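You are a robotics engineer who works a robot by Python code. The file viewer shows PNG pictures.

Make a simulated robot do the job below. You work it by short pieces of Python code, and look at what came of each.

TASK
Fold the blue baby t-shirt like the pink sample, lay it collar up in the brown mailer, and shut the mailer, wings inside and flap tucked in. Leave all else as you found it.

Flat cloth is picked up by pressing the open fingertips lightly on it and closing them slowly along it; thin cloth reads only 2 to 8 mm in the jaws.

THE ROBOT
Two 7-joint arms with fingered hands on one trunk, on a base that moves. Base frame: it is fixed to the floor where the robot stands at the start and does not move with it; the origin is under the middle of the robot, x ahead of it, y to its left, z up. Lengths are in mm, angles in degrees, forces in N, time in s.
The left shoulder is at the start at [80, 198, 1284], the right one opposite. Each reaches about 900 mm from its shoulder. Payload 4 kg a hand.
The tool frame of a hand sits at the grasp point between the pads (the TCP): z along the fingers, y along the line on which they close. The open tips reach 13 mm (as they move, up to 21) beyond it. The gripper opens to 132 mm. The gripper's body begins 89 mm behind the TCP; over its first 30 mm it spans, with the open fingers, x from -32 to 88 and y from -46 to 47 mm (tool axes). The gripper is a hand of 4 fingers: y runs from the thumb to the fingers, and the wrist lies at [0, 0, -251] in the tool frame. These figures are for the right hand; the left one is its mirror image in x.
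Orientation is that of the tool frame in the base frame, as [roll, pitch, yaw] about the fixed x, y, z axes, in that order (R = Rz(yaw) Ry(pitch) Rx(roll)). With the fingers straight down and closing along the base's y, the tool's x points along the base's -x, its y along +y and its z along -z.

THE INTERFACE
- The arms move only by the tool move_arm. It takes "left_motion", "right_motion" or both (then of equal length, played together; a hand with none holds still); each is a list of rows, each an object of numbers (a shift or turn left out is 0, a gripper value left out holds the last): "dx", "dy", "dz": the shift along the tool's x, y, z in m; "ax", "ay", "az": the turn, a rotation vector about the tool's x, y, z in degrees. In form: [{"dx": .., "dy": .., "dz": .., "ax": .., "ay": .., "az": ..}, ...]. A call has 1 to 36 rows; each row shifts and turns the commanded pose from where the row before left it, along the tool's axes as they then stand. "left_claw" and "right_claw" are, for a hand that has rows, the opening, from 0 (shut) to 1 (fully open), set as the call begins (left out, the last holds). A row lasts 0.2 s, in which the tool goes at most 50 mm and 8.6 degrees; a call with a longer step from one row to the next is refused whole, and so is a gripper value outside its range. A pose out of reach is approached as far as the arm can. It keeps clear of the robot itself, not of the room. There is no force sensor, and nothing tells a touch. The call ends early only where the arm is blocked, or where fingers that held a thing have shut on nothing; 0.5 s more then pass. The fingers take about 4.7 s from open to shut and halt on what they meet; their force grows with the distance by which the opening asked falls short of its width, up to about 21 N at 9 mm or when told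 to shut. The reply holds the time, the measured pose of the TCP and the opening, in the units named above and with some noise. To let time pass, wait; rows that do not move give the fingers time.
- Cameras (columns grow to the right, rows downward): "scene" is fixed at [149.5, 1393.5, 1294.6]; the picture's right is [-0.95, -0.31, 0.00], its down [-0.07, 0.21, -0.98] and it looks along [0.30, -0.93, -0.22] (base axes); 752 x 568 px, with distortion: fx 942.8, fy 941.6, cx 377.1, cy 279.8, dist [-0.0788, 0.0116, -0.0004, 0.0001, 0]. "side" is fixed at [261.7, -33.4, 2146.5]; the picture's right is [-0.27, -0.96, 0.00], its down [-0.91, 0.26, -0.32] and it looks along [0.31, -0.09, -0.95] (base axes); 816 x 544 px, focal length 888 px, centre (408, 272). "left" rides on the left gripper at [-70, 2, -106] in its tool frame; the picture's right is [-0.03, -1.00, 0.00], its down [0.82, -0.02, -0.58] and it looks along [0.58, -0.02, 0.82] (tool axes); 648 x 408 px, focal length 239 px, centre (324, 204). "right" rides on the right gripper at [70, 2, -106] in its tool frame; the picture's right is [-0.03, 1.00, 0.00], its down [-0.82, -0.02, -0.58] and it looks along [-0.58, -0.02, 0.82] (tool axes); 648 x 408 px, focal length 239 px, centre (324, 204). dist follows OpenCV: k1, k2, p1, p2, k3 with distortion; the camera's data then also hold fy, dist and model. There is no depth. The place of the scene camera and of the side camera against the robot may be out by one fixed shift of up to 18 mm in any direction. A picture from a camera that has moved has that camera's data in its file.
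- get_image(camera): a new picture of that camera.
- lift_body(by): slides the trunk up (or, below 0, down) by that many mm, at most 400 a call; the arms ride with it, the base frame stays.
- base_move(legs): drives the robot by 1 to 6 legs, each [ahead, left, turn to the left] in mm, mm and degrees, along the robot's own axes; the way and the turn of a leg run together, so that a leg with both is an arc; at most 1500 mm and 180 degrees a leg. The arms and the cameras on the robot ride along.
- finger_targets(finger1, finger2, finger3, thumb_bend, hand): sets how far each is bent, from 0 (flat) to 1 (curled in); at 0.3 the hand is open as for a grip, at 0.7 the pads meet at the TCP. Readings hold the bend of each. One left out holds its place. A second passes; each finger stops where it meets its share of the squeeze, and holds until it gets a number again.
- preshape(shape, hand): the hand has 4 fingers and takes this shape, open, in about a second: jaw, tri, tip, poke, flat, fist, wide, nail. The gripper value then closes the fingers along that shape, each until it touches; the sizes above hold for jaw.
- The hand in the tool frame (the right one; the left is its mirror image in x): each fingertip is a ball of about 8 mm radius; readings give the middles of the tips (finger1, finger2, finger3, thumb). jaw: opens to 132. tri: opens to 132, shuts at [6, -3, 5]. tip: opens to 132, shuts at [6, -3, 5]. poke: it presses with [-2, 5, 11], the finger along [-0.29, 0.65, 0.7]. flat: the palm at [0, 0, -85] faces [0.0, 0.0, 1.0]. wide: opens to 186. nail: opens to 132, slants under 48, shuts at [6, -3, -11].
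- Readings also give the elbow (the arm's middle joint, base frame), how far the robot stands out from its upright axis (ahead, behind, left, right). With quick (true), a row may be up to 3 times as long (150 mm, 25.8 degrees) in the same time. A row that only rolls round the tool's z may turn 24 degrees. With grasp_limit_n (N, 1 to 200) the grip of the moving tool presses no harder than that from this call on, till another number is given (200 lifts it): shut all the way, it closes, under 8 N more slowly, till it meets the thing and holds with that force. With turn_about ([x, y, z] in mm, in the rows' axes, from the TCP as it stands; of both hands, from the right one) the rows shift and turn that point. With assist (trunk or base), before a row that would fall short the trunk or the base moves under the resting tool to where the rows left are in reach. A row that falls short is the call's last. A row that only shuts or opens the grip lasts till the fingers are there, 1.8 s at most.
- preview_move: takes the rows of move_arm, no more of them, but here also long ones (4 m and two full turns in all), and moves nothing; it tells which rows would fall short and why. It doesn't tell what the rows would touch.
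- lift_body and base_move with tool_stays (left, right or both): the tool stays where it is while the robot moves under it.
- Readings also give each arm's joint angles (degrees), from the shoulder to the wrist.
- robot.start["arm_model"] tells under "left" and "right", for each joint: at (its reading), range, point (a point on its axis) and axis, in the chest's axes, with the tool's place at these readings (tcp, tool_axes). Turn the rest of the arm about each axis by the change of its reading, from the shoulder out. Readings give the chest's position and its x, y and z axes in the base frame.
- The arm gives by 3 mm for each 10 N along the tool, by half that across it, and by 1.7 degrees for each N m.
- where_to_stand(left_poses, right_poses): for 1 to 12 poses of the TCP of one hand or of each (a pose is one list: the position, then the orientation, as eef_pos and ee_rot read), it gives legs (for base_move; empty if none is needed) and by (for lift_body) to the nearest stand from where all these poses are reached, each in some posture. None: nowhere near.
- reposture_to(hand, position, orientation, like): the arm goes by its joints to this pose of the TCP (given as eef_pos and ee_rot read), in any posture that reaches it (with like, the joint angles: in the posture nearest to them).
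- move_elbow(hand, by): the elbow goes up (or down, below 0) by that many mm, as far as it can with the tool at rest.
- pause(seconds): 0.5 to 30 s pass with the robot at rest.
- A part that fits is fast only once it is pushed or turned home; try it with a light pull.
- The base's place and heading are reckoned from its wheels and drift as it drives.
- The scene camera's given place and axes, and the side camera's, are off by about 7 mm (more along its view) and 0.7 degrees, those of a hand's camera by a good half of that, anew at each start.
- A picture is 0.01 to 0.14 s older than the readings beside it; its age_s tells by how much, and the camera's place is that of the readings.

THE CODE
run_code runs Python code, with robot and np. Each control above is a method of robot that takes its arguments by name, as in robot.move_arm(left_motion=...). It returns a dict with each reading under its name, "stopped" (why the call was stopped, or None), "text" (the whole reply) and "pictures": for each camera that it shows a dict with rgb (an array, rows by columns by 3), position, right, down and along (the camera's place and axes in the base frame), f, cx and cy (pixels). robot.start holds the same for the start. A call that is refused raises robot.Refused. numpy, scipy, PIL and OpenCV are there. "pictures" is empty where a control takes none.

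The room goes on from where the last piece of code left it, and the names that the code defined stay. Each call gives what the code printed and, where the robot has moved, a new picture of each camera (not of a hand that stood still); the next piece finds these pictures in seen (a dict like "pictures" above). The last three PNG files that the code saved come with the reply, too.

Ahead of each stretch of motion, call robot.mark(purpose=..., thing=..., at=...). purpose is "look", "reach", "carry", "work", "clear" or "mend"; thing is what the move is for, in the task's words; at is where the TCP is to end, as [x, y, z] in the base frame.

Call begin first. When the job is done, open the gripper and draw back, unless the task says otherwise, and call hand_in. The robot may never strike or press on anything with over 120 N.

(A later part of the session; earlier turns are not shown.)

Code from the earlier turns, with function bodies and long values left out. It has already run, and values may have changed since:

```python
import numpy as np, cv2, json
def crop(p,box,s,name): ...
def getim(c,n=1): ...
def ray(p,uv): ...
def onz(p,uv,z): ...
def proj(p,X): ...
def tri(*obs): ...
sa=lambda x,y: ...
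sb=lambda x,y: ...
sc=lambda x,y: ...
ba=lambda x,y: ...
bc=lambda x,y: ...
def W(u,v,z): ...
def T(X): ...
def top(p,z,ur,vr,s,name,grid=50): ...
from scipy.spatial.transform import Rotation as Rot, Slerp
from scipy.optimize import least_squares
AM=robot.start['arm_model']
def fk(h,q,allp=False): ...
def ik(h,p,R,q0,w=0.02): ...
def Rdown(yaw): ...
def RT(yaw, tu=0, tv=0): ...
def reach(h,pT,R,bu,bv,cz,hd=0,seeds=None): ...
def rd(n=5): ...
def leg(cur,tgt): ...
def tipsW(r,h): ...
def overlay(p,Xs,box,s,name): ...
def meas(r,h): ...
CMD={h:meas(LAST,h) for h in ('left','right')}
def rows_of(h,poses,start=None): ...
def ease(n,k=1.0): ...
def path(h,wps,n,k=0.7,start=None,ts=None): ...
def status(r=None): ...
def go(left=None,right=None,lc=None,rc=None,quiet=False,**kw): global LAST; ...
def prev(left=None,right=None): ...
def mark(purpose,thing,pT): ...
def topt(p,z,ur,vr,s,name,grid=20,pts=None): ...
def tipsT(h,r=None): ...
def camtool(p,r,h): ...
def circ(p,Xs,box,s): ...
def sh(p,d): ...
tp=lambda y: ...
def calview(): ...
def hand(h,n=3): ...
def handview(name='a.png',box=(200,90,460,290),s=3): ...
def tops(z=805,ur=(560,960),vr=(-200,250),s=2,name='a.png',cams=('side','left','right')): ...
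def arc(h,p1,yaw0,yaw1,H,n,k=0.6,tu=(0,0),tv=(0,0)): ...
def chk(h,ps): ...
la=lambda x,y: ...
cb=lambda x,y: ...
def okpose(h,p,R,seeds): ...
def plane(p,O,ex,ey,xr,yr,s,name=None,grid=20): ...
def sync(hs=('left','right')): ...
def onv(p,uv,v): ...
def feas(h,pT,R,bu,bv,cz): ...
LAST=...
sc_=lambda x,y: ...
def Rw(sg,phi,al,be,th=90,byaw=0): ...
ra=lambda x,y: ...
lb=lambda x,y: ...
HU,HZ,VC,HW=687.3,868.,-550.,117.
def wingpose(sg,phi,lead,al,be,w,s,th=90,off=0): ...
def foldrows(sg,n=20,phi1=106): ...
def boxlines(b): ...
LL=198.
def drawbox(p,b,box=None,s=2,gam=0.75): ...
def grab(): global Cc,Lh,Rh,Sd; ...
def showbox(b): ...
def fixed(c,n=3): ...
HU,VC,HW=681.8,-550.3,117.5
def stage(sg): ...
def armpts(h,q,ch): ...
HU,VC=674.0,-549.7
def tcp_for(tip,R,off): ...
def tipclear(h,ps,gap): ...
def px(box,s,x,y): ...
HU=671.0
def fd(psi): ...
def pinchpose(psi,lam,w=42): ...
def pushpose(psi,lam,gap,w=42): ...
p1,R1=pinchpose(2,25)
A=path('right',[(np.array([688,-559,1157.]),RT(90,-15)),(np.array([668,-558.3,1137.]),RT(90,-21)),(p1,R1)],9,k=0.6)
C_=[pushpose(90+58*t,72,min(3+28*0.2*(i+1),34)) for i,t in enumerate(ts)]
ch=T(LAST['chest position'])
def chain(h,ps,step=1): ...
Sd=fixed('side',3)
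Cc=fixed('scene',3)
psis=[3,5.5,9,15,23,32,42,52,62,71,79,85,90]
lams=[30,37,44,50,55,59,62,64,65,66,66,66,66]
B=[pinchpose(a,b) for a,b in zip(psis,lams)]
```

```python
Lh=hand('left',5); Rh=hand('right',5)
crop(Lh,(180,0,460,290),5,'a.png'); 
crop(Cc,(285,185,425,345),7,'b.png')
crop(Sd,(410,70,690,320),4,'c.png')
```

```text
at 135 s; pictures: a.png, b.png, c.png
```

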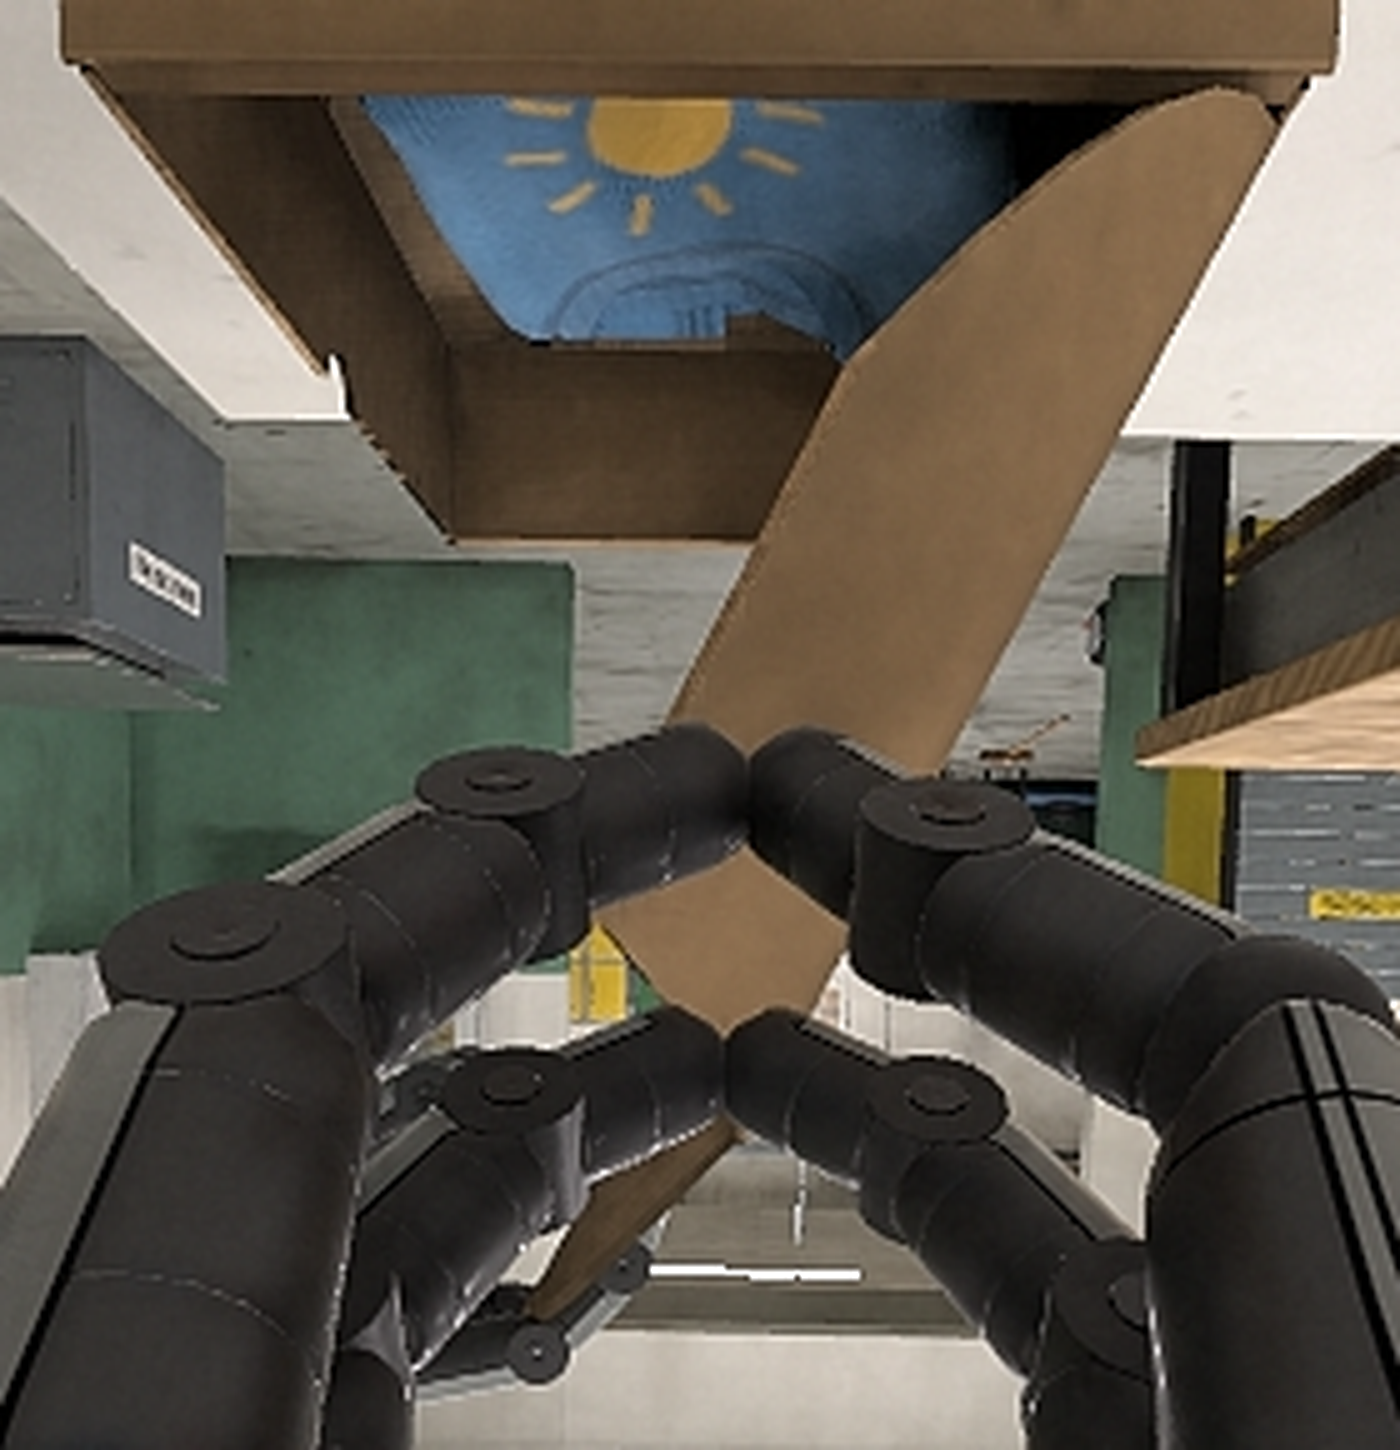

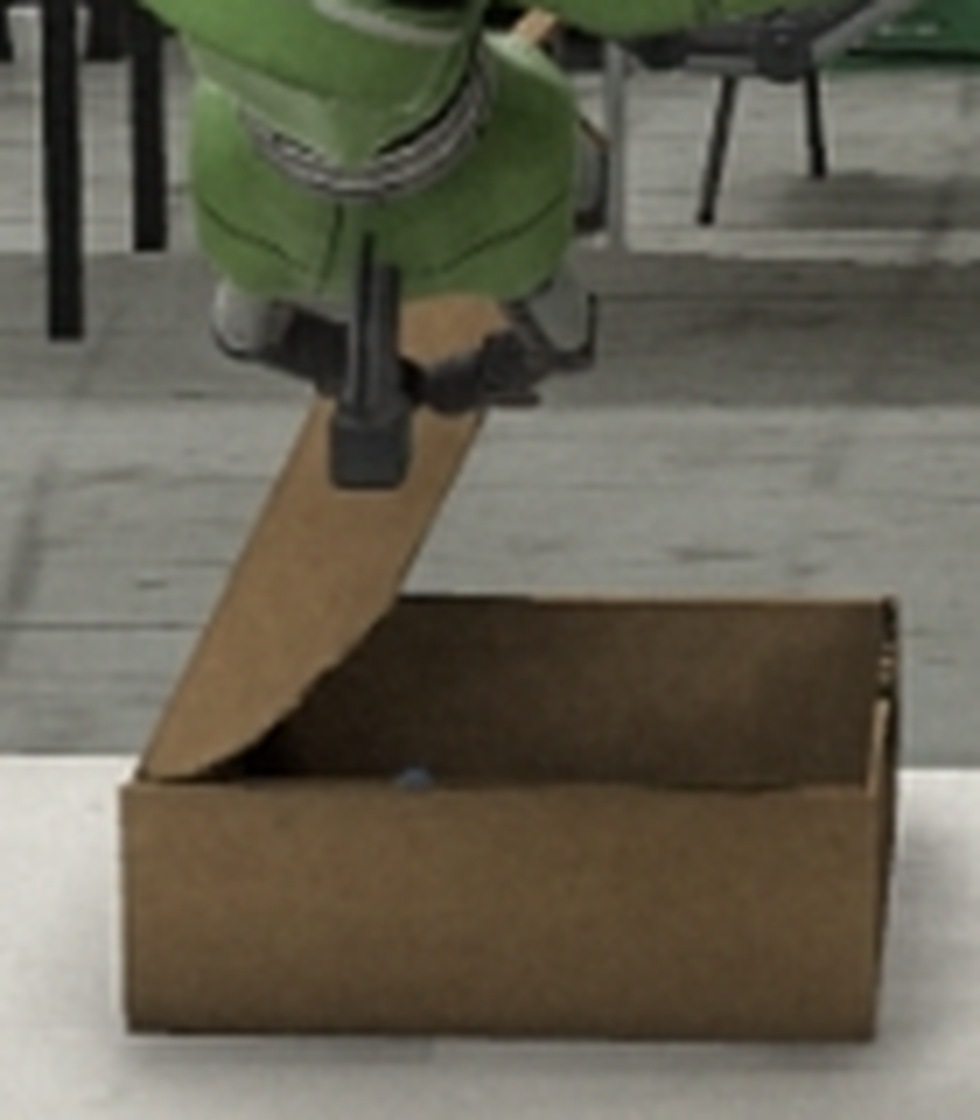

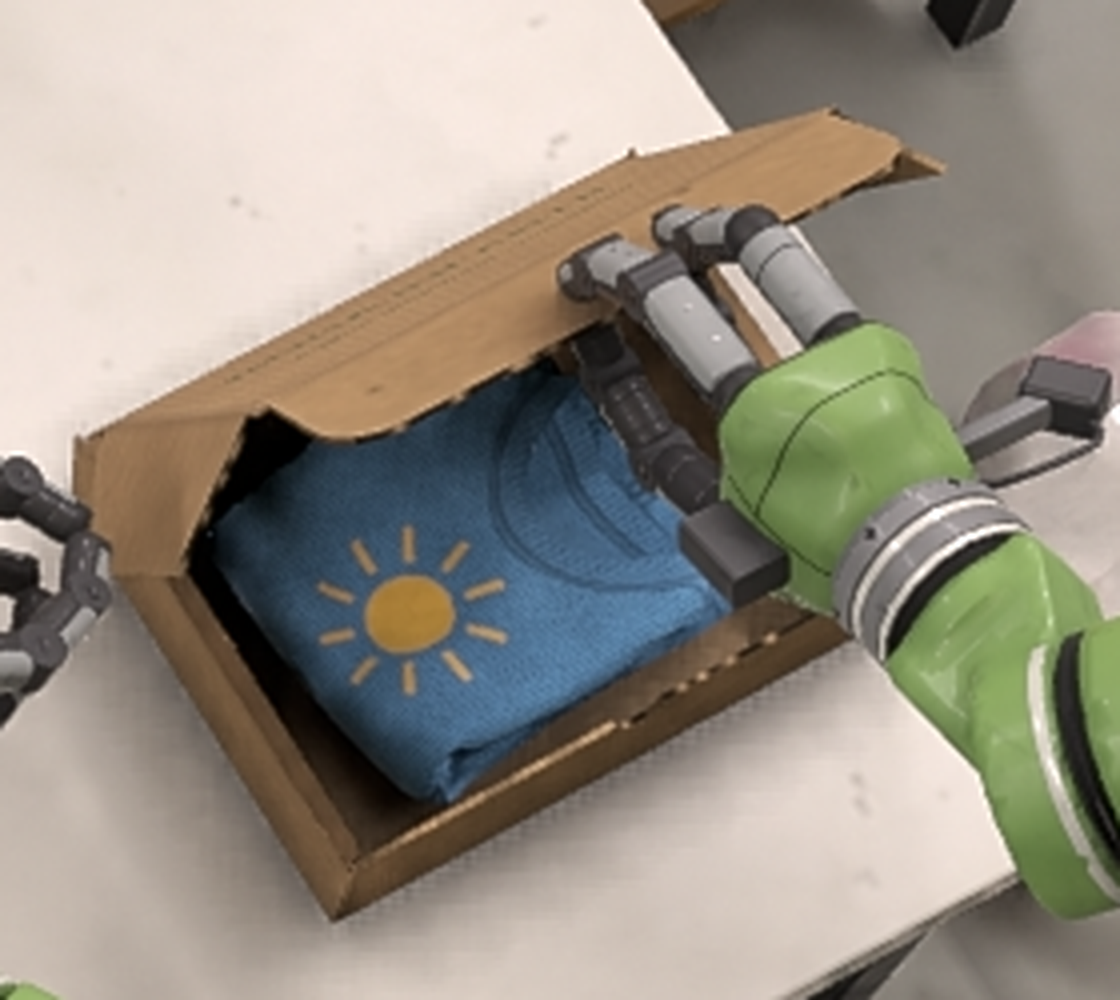

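```python
def mp(b,name):
    Rz=Rot.from_euler('z',b['yaw'],degrees=True).as_matrix(); O=np.array([b['u'],b['v'],0])
    Ry=Rot.from_euler('y',b['th']-90,degrees=True).as_matrix(); H=np.array([0,0,HZ])
    k=name[0]
    if k=='box': P=np.array(name[1:],float)
    elif k=='lid': P=H+Ry@np.array([0,name[1],name[2]],float)
    elif k=='wing':
        sg,w,s=name[1:]; f=np.radians(b['pl'] if sg>0 else b['pr']); P=H+Ry@np.array([-w*np.sin(f),sg*(HW+w*np.cos(f)),s])
    elif k=='flap':
        y,w=name[1:]; f=np.radians(b['pf']); P=H+Ry@np.array([-w*np.sin(f),y,LL+w*np.cos(f)])
    return Rz@P+O
def fitbox(b0,obs,keys):
    def f(x):
        b=dict(b0); b.update(zip(keys,x)); out=[]
        for p,nm,uv in obs:
            if isinstance(nm,list):
                a,c=[proj(p,W(*mp(b,n)))[0] for n in nm]; d=(c-a)/np.linalg.norm(c-a); e=np.array(uv)-a; out+= [e[0]*d[1]-e[1]*d[0]]
            else: out+=list(proj(p,W(*mp(b,nm)))[0]-uv)
        return np.array(out)
    s=least_squares(f,[b0[k] for k in keys],loss='soft_l1'); b=dict(b0); b.update(zip(keys,[round(float(x),1) for x in s.x])); print(b,'res',np.round(s.fun,1)); return b
bl=(180,0,460,290); bs=(410,70,690,320); bc=(285,185,425,345)
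obs=[(Lh,('box',-202.5,128.5,869),px(bl,5,62,60)),(Lh,('box',1.5,128.5,869),px(bl,5,1335,72)),(Lh,('box',-202.5,-128.5,869),px(bl,5,452,543)),
(Lh,[('lid',HW,0),('lid',HW,LL)],px(bl,5,945,765)),(Lh,[('lid',HW,0),('lid',HW,LL)],px(bl,5,820,1000)),
(Lh,[('flap',115,0),('flap',115,50)],px(bl,5,545,1318)),(Lh,[('wing',1,58,92),('wing',1,58,174)],px(bl,5,672,712)),
(Sd,('box',1.5,128.5,869),px(bs,4,76,438)),(Sd,('box',-202.5,128.5,869),px(bs,4,358,862)),(Sd,('box',-202.5,128.5,801.5),px(bs,4,337,920)),(Sd,('box',1.5,-128.5,869),px(bs,4,632,149)),
(Sd,('lid',-HW,LL),px(bs,4,834,108)),(Sd,('lid',HW,LL),px(bs,4,268,406)),(Sd,('wing',1,58,174),px(bs,4,188,575)),(Sd,('wing',-1,58,174),px(bs,4,946,170)),(Sd,[('flap',97,61),('flap',-97,61)],px(bs,4,470,385))]
bx=fitbox(dict(u=737,v=VC,yaw=0,th=68,pl=46,pr=46,pf=22),obs,['u','v','yaw','th','pl','pr','pf'])
showbox(bx)
print('crease',mp(bx,('flap',-8,0)),'w42',mp(bx,('flap',-8,42)))
```

```text
{'u': 743.8, 'v': -547.9, 'yaw': 1.4, 'th': 63.6, 'pl': 45.5, 'pr': 45.7, 'pf': 18.0} res [ 1.6 -2.6  0.6 -1.1 -0.7 -0.8 -0.1 -0.  -0.9 -1.7  3.5  0.6  2.2  1.   3.2 -0.5  0.4 -0.2  0.3 -0.1 -0.5  2.4  2.5  0.8 -0.4 -0.1  1.8]
crease [ 656.  -558.  1045.4] w42 [ 626.6 -558.8 1075.4]
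at 135 s; pictures: a.png, b.png
```

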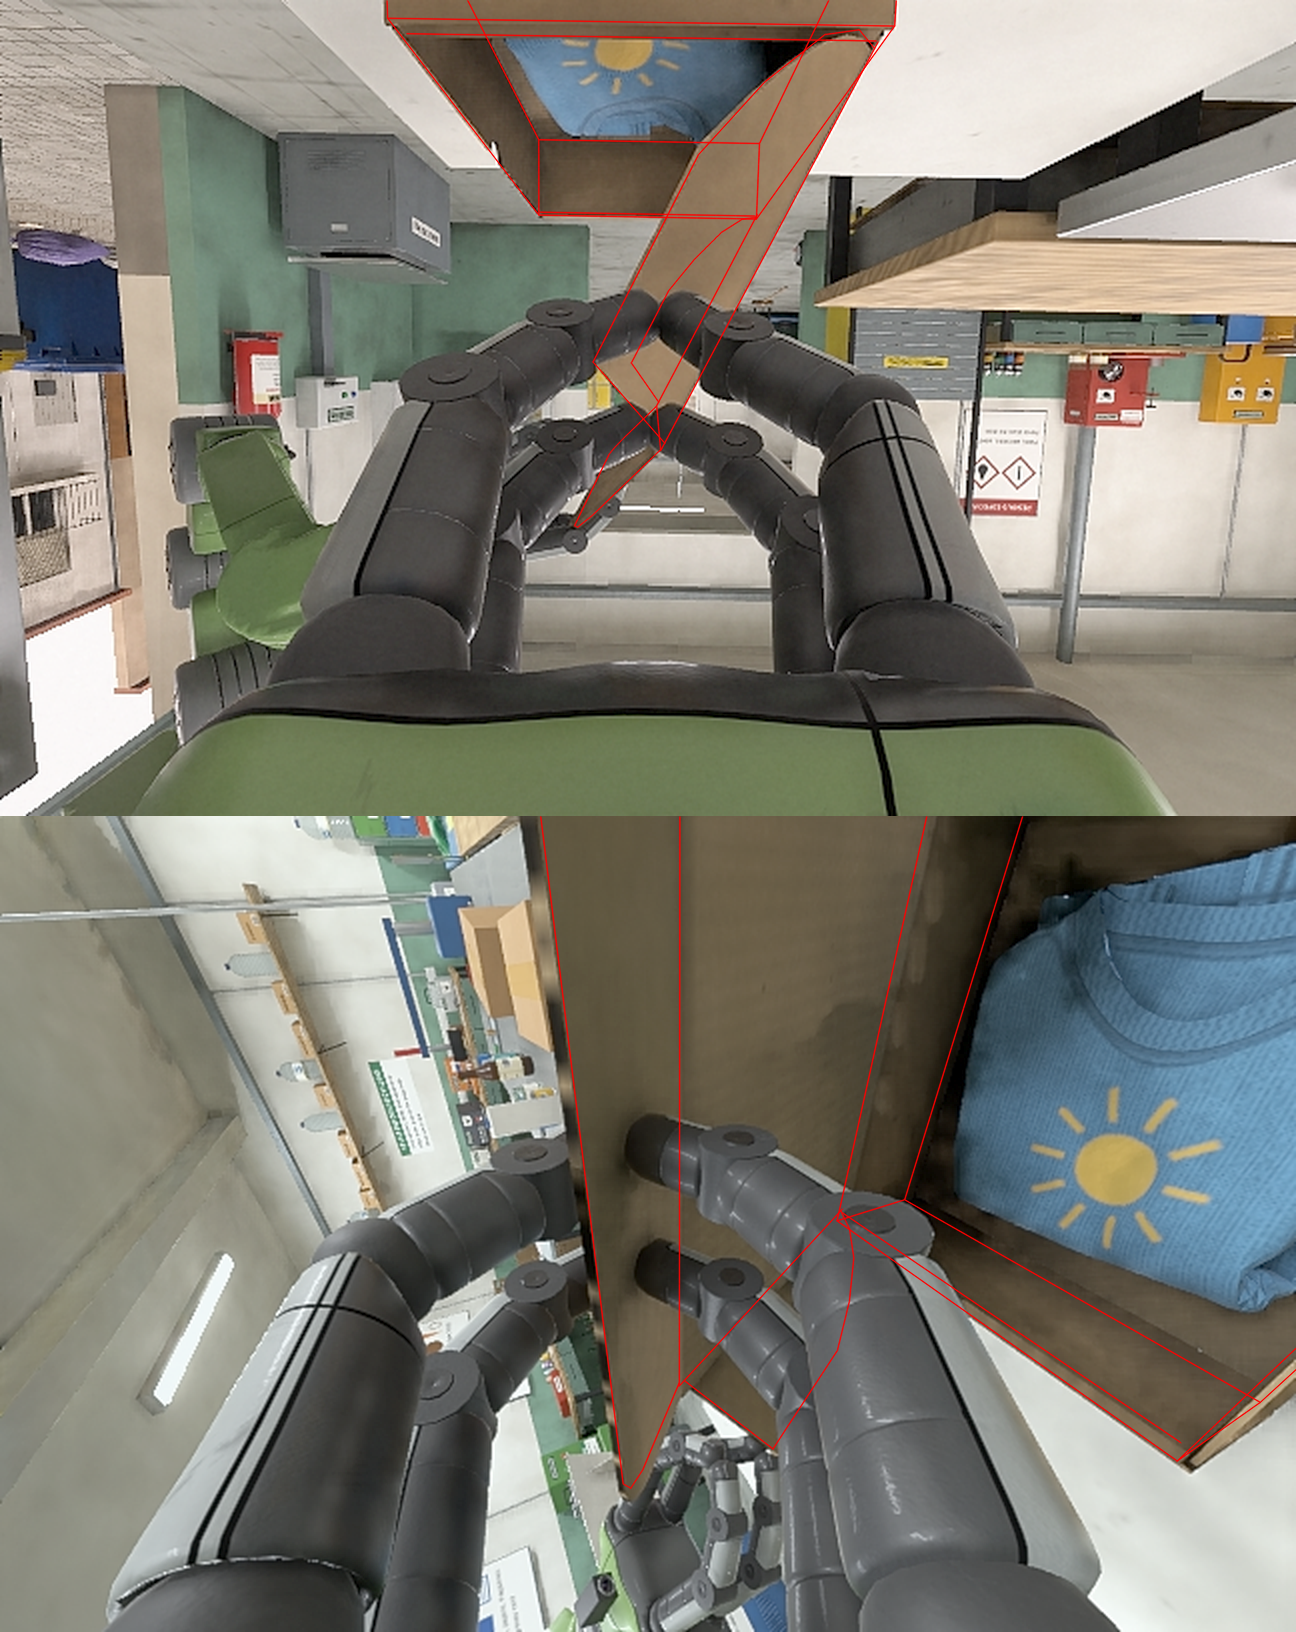

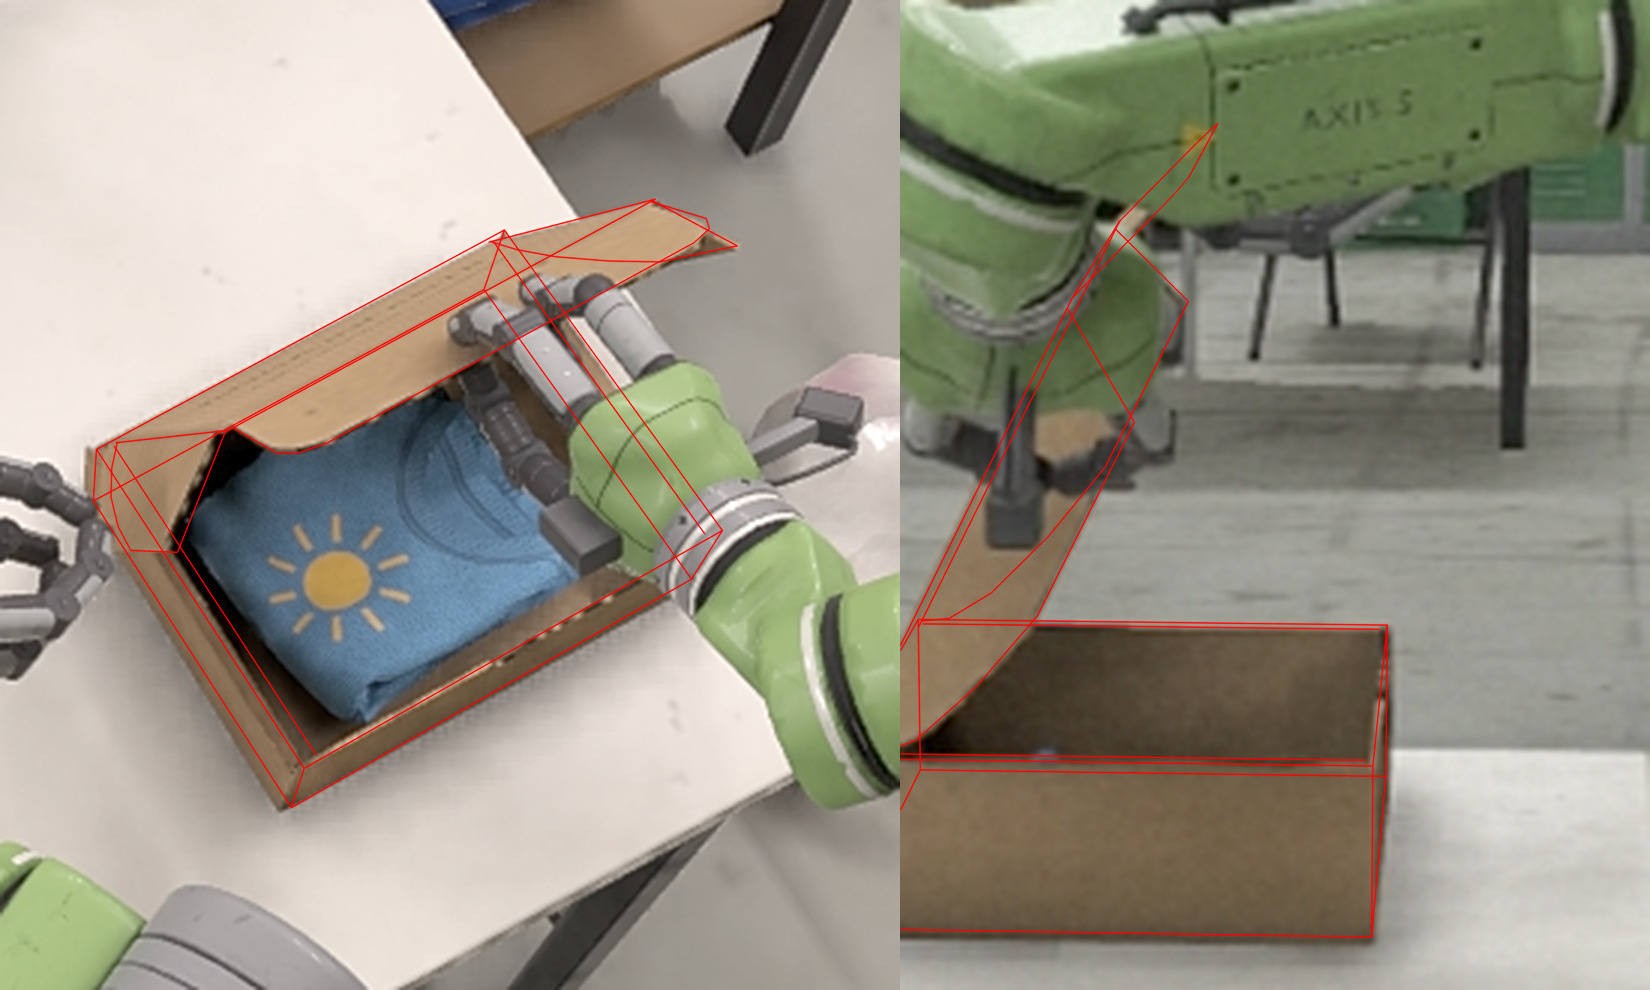

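```python
g=robot.get_image(camera='right')['pictures']['right']
p,R=CMD['right']; print('cam now',T(g['position']),'cam if at command',p+R@[70,2,-106])
pm,Rm=meas(LAST,'right'); print('cam at last reading',pm+Rm@[70,2,-106])
g=robot.get_image(camera='left')['pictures']['left']
p,R=CMD['left']; print('left cam now',T(g['position']),'cam if at command',p+R@[-70,2,-106])
print(LAST['text'])
```

```text
cam now [ 522.6 -626.9 1115.9] cam if at command [ 525.3 -628.  1110.3]
cam at last reading [ 522.2 -627.  1115.7]
left cam now [ 644.5 -220.3 1005.8] cam if at command [ 646.  -221.2 1004.4]
clock: 135.3
left_eef_pos: [709.0, -188.9, 1013.0]
left_ee_rot: [-179.7, -60.1, -76.8]
left_finger_gap: 1.0
left_shape: jaw
left_bend: [0.71, 0.71, 0.71, 0.69]
left_fingertips: [[-17.5, 5.1, 5.3], [17.6, 6.1, 3.8], [17.8, -6.5, 3.9], [-17.5, -8.1, 4.9]]
left_joint angles: [25.8, 23.5, 40.2, 18.9, 107.9, -138.3, -147.5]
left_elbow: [428.0, -167.0, 1213.0]
right_eef_pos: [731.8, -399.4, 1075.4]
right_ee_rot: [-113.4, 0.0, -76.7]
right_finger_gap: 0.3
right_shape: jaw
right_bend: [0.71, 0.71, 0.7, 0.7]
right_fingertips: [[18.5, 5.2, 5.4], [-17.9, 4.6, 3.6], [-18.0, -8.9, 5.1], [18.8, -8.9, 6.3]]
right_joint angles: [-42.0, -33.4, 52.0, 88.3, 114.6, 67.6, 31.1]
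right_elbow: [336.0, -703.0, 1122.0]
right joints allow a turn about the tool's z of: [150.0, -220.0]
trunk travel left (down, up): [-819.0, 21.0]
robot x, y, heading: [218.0, -525.1, 13.6]
stands out: [620.0, 280.0, 480.0, 340.0]
chest position: [214.8, -524.3, 1409.3]
chest axes: [[0.9723, 0.2337, 0.0001], [-0.2337, 0.9723, -0.001], [-0.0003, 0.0009, 1.0]]
at 135 s; pictures: none, as the robot has not moved
```

```python
Rl=RT(180,-18,25)
wall=mp(bx,('box',-165,124,856)); print(wall, Rl)
pl=tcp_for(wall,Rl,[0,0,5])
R0=CMD['left'][1]; sl=Slerp([0,1],Rot.from_matrix([R0,Rl]))
l=path('left',[(np.array([603,-362,975.]),sl(0.4).as_matrix()),(pl+[-6,10,48],sl(0.85).as_matrix()),(pl,Rl)],16,k=0.55,ts=[0.4,0.8,1.0])
chk('left',l); t=prev(l,None)
# clearance of the hand to the left wing and lid
def handpts(p,R,g,h='left'):
    sg=-1 if h=='left' else 1; P=[]
    for x in(-18,18):
        for s in(-1,1):
            y=g/2+8
            for a,b in [((y,5),(y+22,-14)),((y+22,-14),(max(50,y+30),-42)),((max(50,y+30),-42),(35,-89))]:
                for t in np.linspace(0,1,5): P.append((x,s*(a[0]+(b[0]-a[0])*t),a[1]+(b[1]-a[1])*t))
    for z in(-95,-130,-170):
        for x in(-35,0,35):
            for y in(-40,0,40): P.append((x,y,z))
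    P+=[(sg*82,0,-106),(sg*70,0,-95),(-sg*50,0,-130)]
    return p+np.array(P,float)@R.T
def panelpts(b,sides=(1,-1)):
    P=[]
    for sg in sides:
        for w,s0,s1 in[(0,3,194),(14,7,189),(30,23,184),(46,55,178),(58,92,174)]:
            for s in np.linspace(s0,s1,14): P.append(mp(b,('wing',sg,w,s)))
    for y in np.linspace(-115,115,16):
        for w in(0,20,40,61): P.append(mp(b,('flap',y,w)))
        for s in np.linspace(10,190,10): P.append(mp(b,('lid',y,s)))
    return np.array(P)
from scipy.spatial.distance import cdist
PP=panelpts(bx)
for i,(p,R) in enumerate(l):
    H=handpts(p,R,min(34,28*0.2*(i+1))); print(i,p,'clear',round(cdist(H,PP).min()-9),'low',round(H[:,2].min()-9))
ch=T(LAST['chest position']); chain('left',l,4)
```

```text
[ 575.8 -428.   856. ] [[ 1.  -0.1  0.3]
 [ 0.1 -0.9 -0.4]
 [ 0.3  0.4 -0.9]]
left 16 max step 20.4 max turn 7.8
preview: every row is in reach
left fingertips at the last pose, as now bent (base frame): [[643.0, -293.0, 853.0], [675.0, -283.0, 865.0], [674.0, -272.0, 860.0], [641.0, -281.0, 848.0]]
0 [ 643.7 -348.1 1010. ] clear 27 low 983
1 [ 638.2 -348.7 1006.8] clear 24 low 979
2 [ 631.6 -350.  1002.5] clear 20 low 974
3 [ 624.3 -352.2  996.8] clear 18 low 967
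4 [ 616.6 -355.1  989.8] clear 19 low 959
5 [ 608.7 -358.9  981.7] clear 23 low 950
6 [ 600.9 -363.4  972.5] clear 22 low 940
7 [ 592.1 -372.2  961.6] clear 24 low 929
8 [ 583.  -384.8  949.2] clear 31 low 916
9 [ 575.2 -397.9  935.7] clear 43 low 903
10 [ 570.1 -409.   921.7] clear 54 low 890
11 [ 568.3 -416.   908. ] clear 51 low 877
12 [ 568.8 -420.1  894.2] clear 51 low 864
13 [ 570.2 -423.1  880.9] clear 47 low 851
14 [ 572.2 -424.9  869.3] clear 44 low 840
15 [ 574.3 -425.9  860.3] clear 43 low 831
0 [  26.1   20.5   42.6   20.2  106.8 -136.9 -145.3] 0.0 elbow [ 369.5 -263.3 1208.6] wrist [ 638.  -132.  1137.4]
4 [  27.1   -1.9   58.2   32.1   98.8 -127.3 -130.5] 0.0 elbow [ 304.8 -292.2 1178.6] wrist [ 575.7 -154.  1134.3]
8 [  22.3  -26.3   68.    49.1   80.1 -108.4 -111. ] 0.0 elbow [ 226.8 -337.9 1157.5] wrist [ 509.7 -221.9 1125.5]
12 [ 10.8 -35.2  68.4  54.   59.4 -89.4 -88. ] 0.0 elbow [ 192.3 -357.5 1151.5] wrist [ 490.1 -300.6 1100.4]
15 [  7.  -31.6  65.2  49.9  52.4 -83.  -79.9] 0.0 elbow [ 202.2 -358.  1146.5] wrist [ 499.2 -321.6 1075.9]
at 135 s; pictures: scene, side
```

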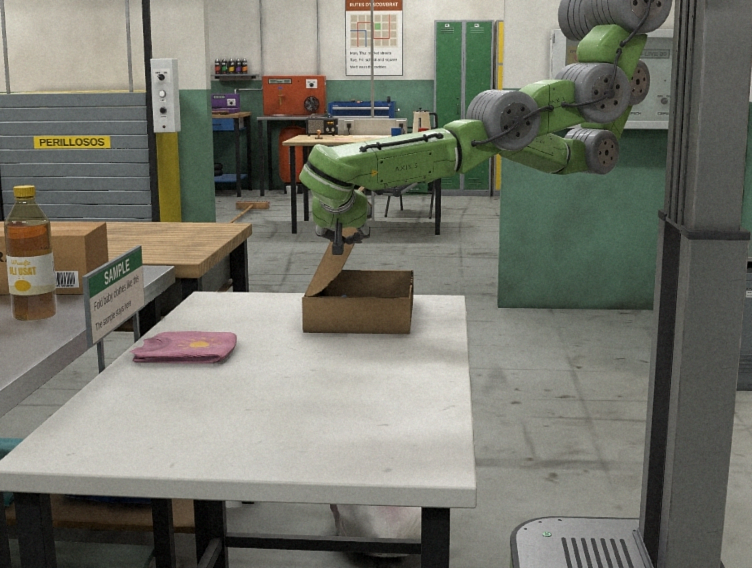

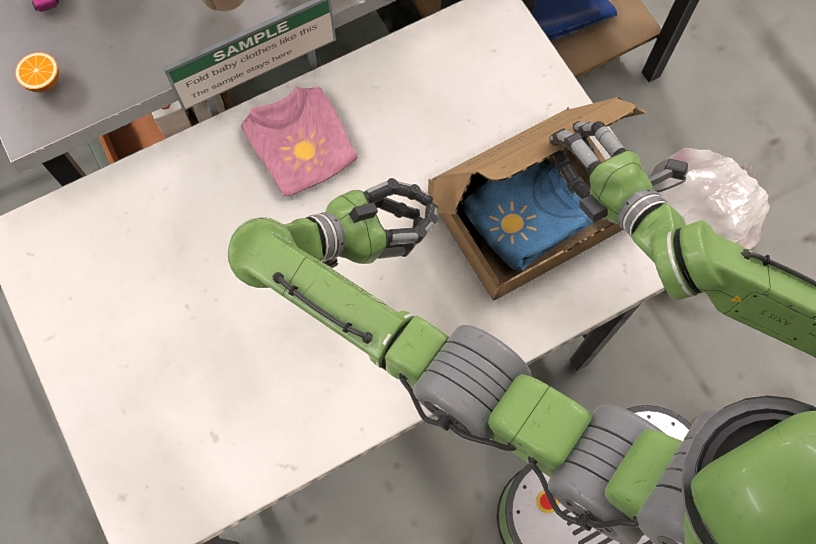

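```python
Rl=Rot.from_euler('y',-10,degrees=True).as_matrix()@Rot.from_euler('x',-25,degrees=True).as_matrix()@Rdown(181)
wall=mp(bx,('box',-160,124,852)); pl=tcp_for(wall,Rl,[0,0,5]); print(wall,Rl*100)
sl=Slerp([0,1],Rot.from_matrix([R0,Rl]))
l=path('left',[(np.array([603,-360,975.]),sl(0.4).as_matrix()),(pl+[-5,10,50],sl(0.85).as_matrix()),(pl,Rl)],16,k=0.55,ts=[0.4,0.8,1.0])
chk('left',l); t=prev(l,None)
cl=[round(cdist(handpts(p,R,min(34,5.6*(i+1))),PP).min()-9) for i,(p,R) in enumerate(l)]; print(cl)
if 'every row is in reach' in t and min(cl)>12:
    mark('reach','brown mailer',pl)
    r=go(l,None,lc=34/132,grasp_limit_n=12)
    grab(); showbox(bx); print(tipsT('left'))
```

```text
[ 580.8 -427.8  852. ] [[ 98.6  -5.6  15.7]
 [  1.6 -90.6 -42.3]
 [ 16.6  41.9 -89.3]]
left 16 max step 20.5 max turn 8.0
preview: every row is in reach
left fingertips at the last pose, as now bent (base frame): [[647.0, -291.0, 852.0], [681.0, -283.0, 859.0], [679.0, -271.0, 853.0], [645.0, -279.0, 846.0]]
[27, 24, 21, 19, 20, 24, 24, 25, 30, 40, 38, 33, 32, 26, 25, 25]
NOTE ["left joints allow a turn about the tool's z of: [100.0, -260.0]"]
left at [ 579.5 -425.3  857.1] err [-0.5  0.4  0.6] rot err [-0.1 -0.2 -0.3] gap 36.6 bend [0.6, 0.6, 0.6, 0.59] q [6.6, -22.3, 65.0, 40.2, 54.4, -92.5, -75.4]
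   tips [[-18.4, 25.2, 5.0], [17.8, 25.1, 5.6], [18.1, -25.2, 4.8], [-17.4, -25.3, 4.8]]
right at [ 620.3 -557.3 1075.2] err [-2.6  0.7  6.2] rot err [ 0.1 -0.5 -0. ] gap 0.0 bend [0.71, 0.71, 0.7, 0.7] q [-42.0, -33.3, 52.0, 88.2, 114.7, 67.7, 31.0]
   tips [[18.5, 5.2, 5.4], [-16.9, 6.0, 3.5], [-18.0, -8.9, 5.1], [18.8, -8.9, 6.3]]
stopped: None clock 139.5 chest [  88.3 -560.3 1409.3]
[[ 560.6 -450.4  860.1]
 [ 596.3 -450.2  865.7]
 [ 599.7 -404.4  845.3]
 [ 564.7 -404.7  839.2]]
at 140 s; pictures: scene, left, side, a.png, b.png
```

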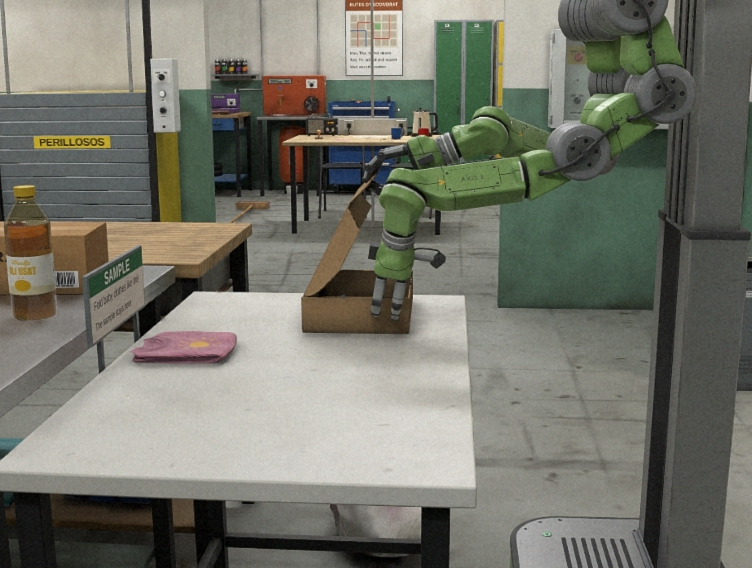

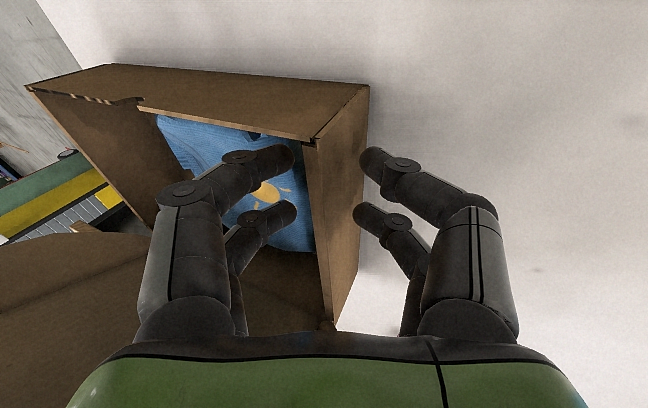

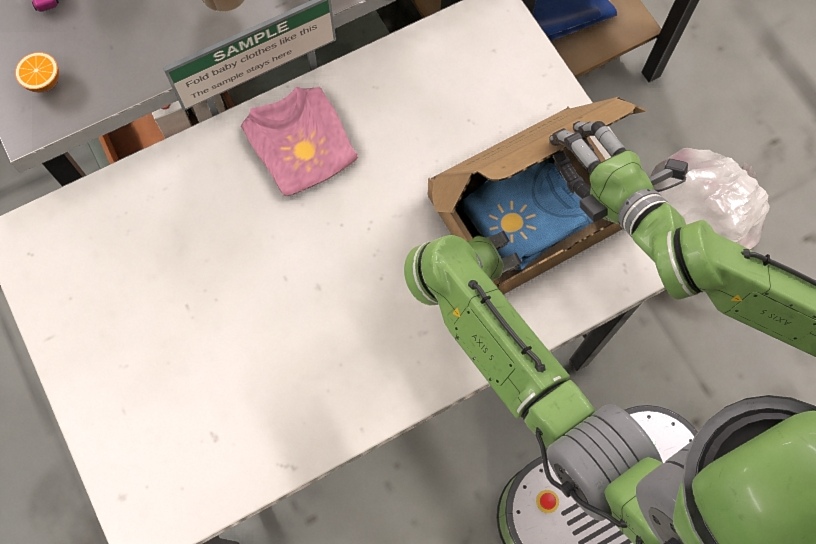

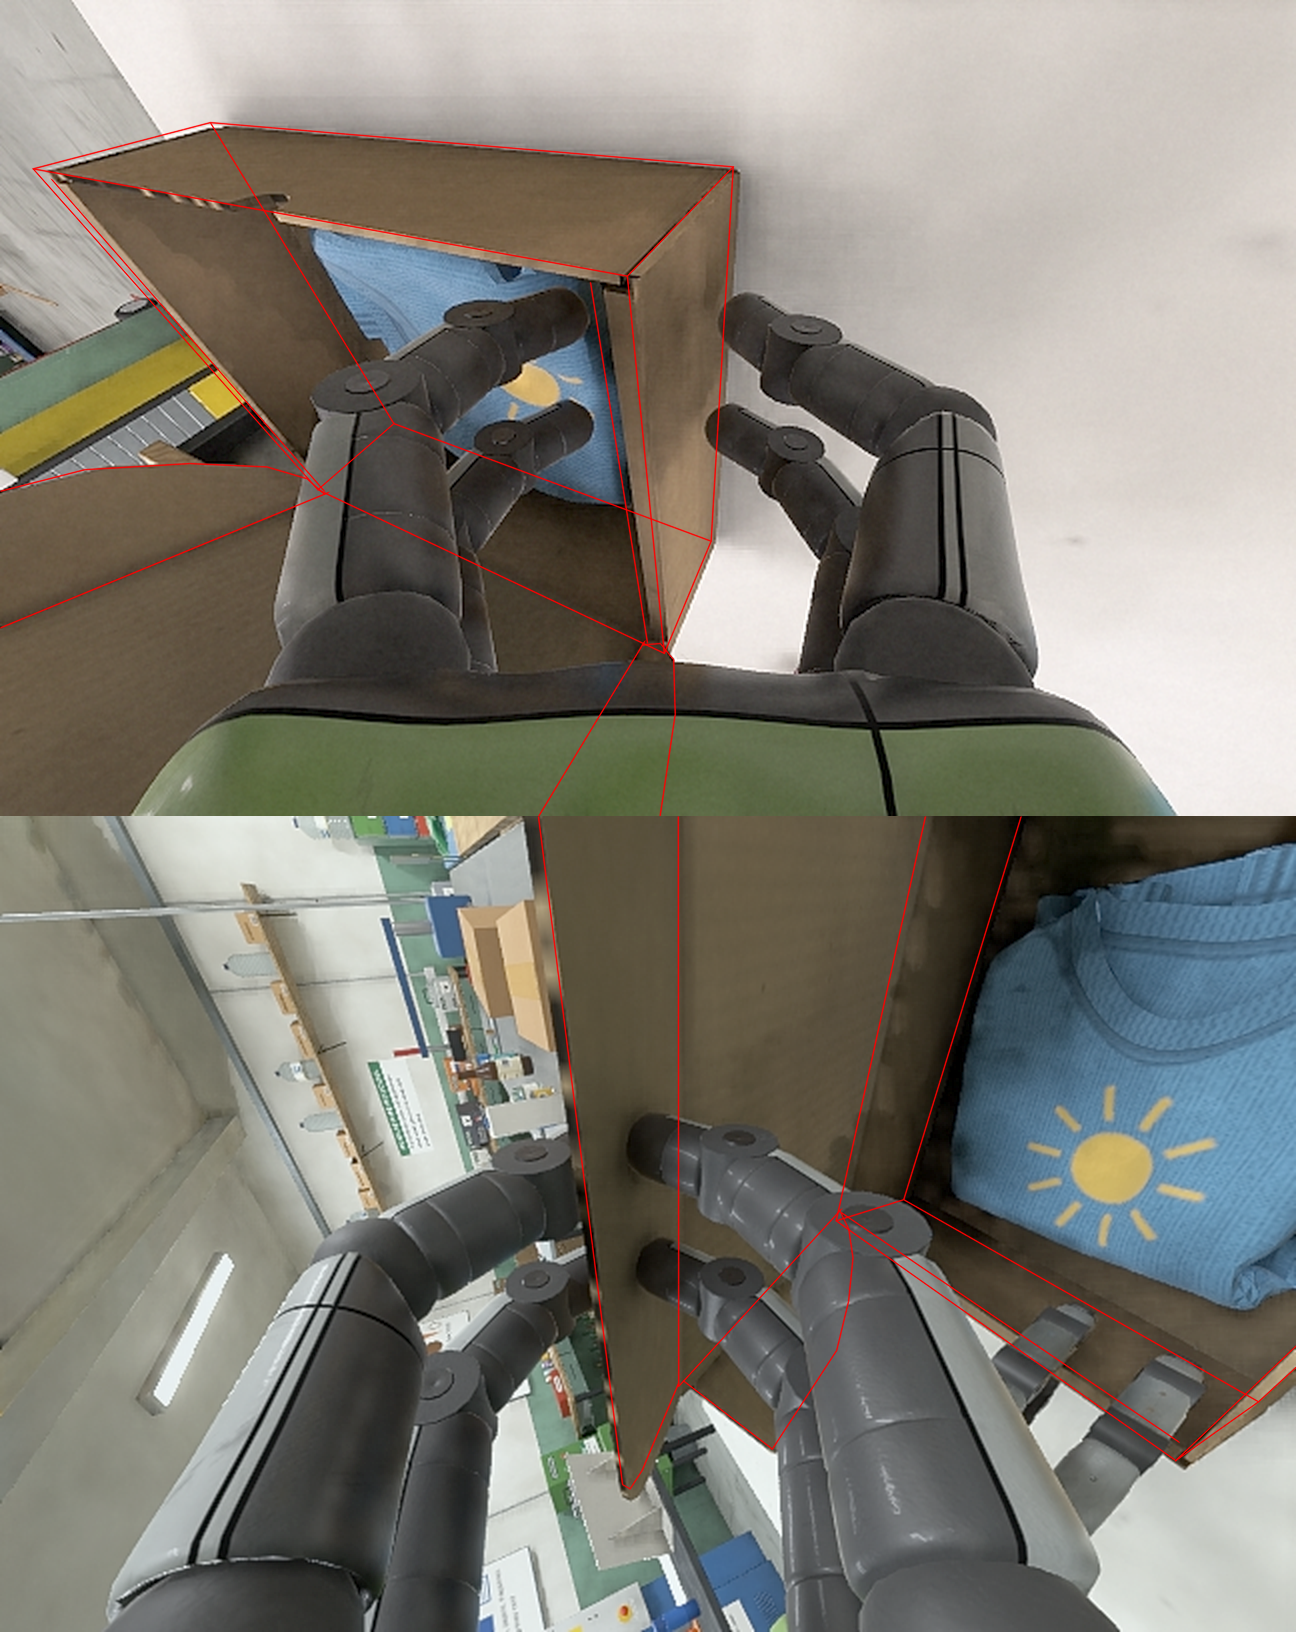

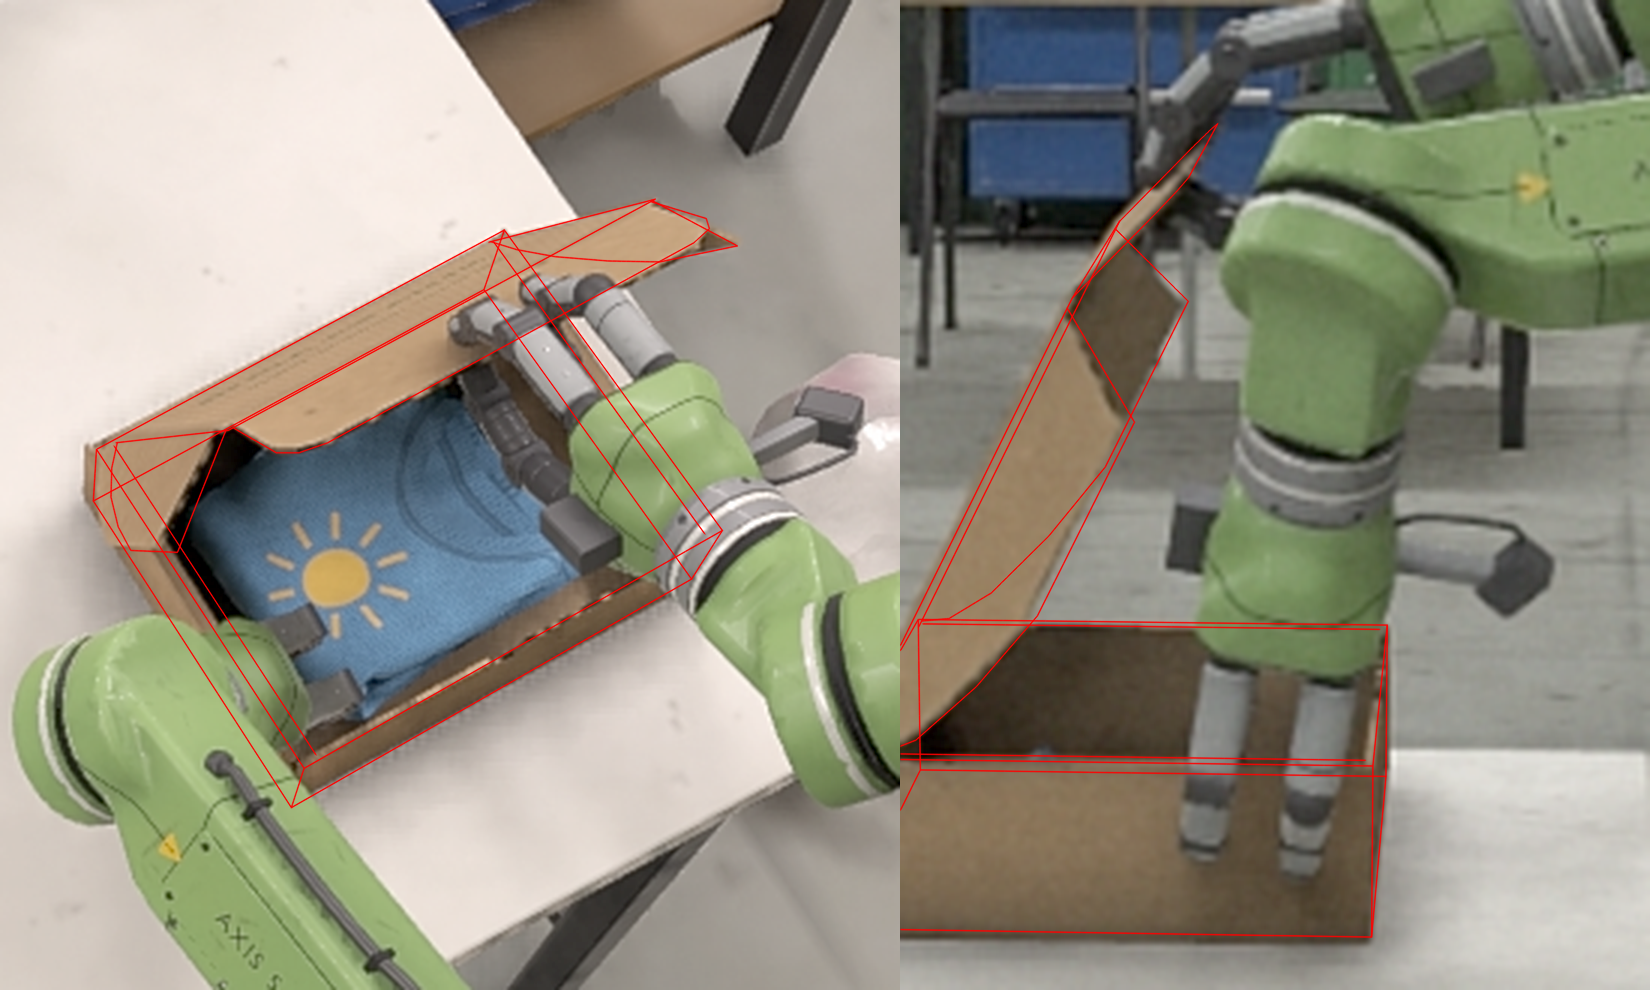

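```python
p,R=CMD['left']; p2=p+[0,2.0,0]
mark('reach','brown mailer',p2)
r=go([(p+[0,1.2,0],R),(p2,R)]+[(p2,R)]*4,None,lc=0.0,grasp_limit_n=12)
grab(); showbox(bx); print(tipsT('left'))
```

```text
NOTE ["left joints allow a turn about the tool's z of: [100.0, -260.0]"]
left at [ 580.5 -423.5  857.4] err [0.5 0.2 0.9] rot err [-0.  -0.2 -0.3] gap 10.9 bend [0.67, 0.68, 0.66, 0.66] q [6.8, -22.1, 64.9, 40.1, 54.5, -92.7, -75.6]
   tips [[-18.3, 13.6, 4.5], [18.1, 11.5, 5.5], [18.4, -14.4, 5.1], [-19.2, -14.7, 4.9]]
right at [ 620.7 -557.9 1074.4] err [-2.2  0.1  5.4] rot err [ 0.  -0.4  0.1] gap 0.0 bend [0.71, 0.71, 0.7, 0.7] q [-41.9, -33.3, 51.9, 88.2, 114.9, 67.5, 31.0]
   tips [[18.5, 5.2, 5.4], [-16.9, 6.0, 3.5], [-18.0, -8.9, 5.1], [18.8, -8.9, 6.3]]
stopped: None clock 141.3 chest [  88.5 -560.7 1409.3]
[[ 562.4 -437.9  856. ]
 [ 598.5 -436.1  860.4]
 [ 600.4 -412.4  849.9]
 [ 563.3 -412.5  843.6]]
at 141 s; pictures: scene, left, side, a.png, b.png
```

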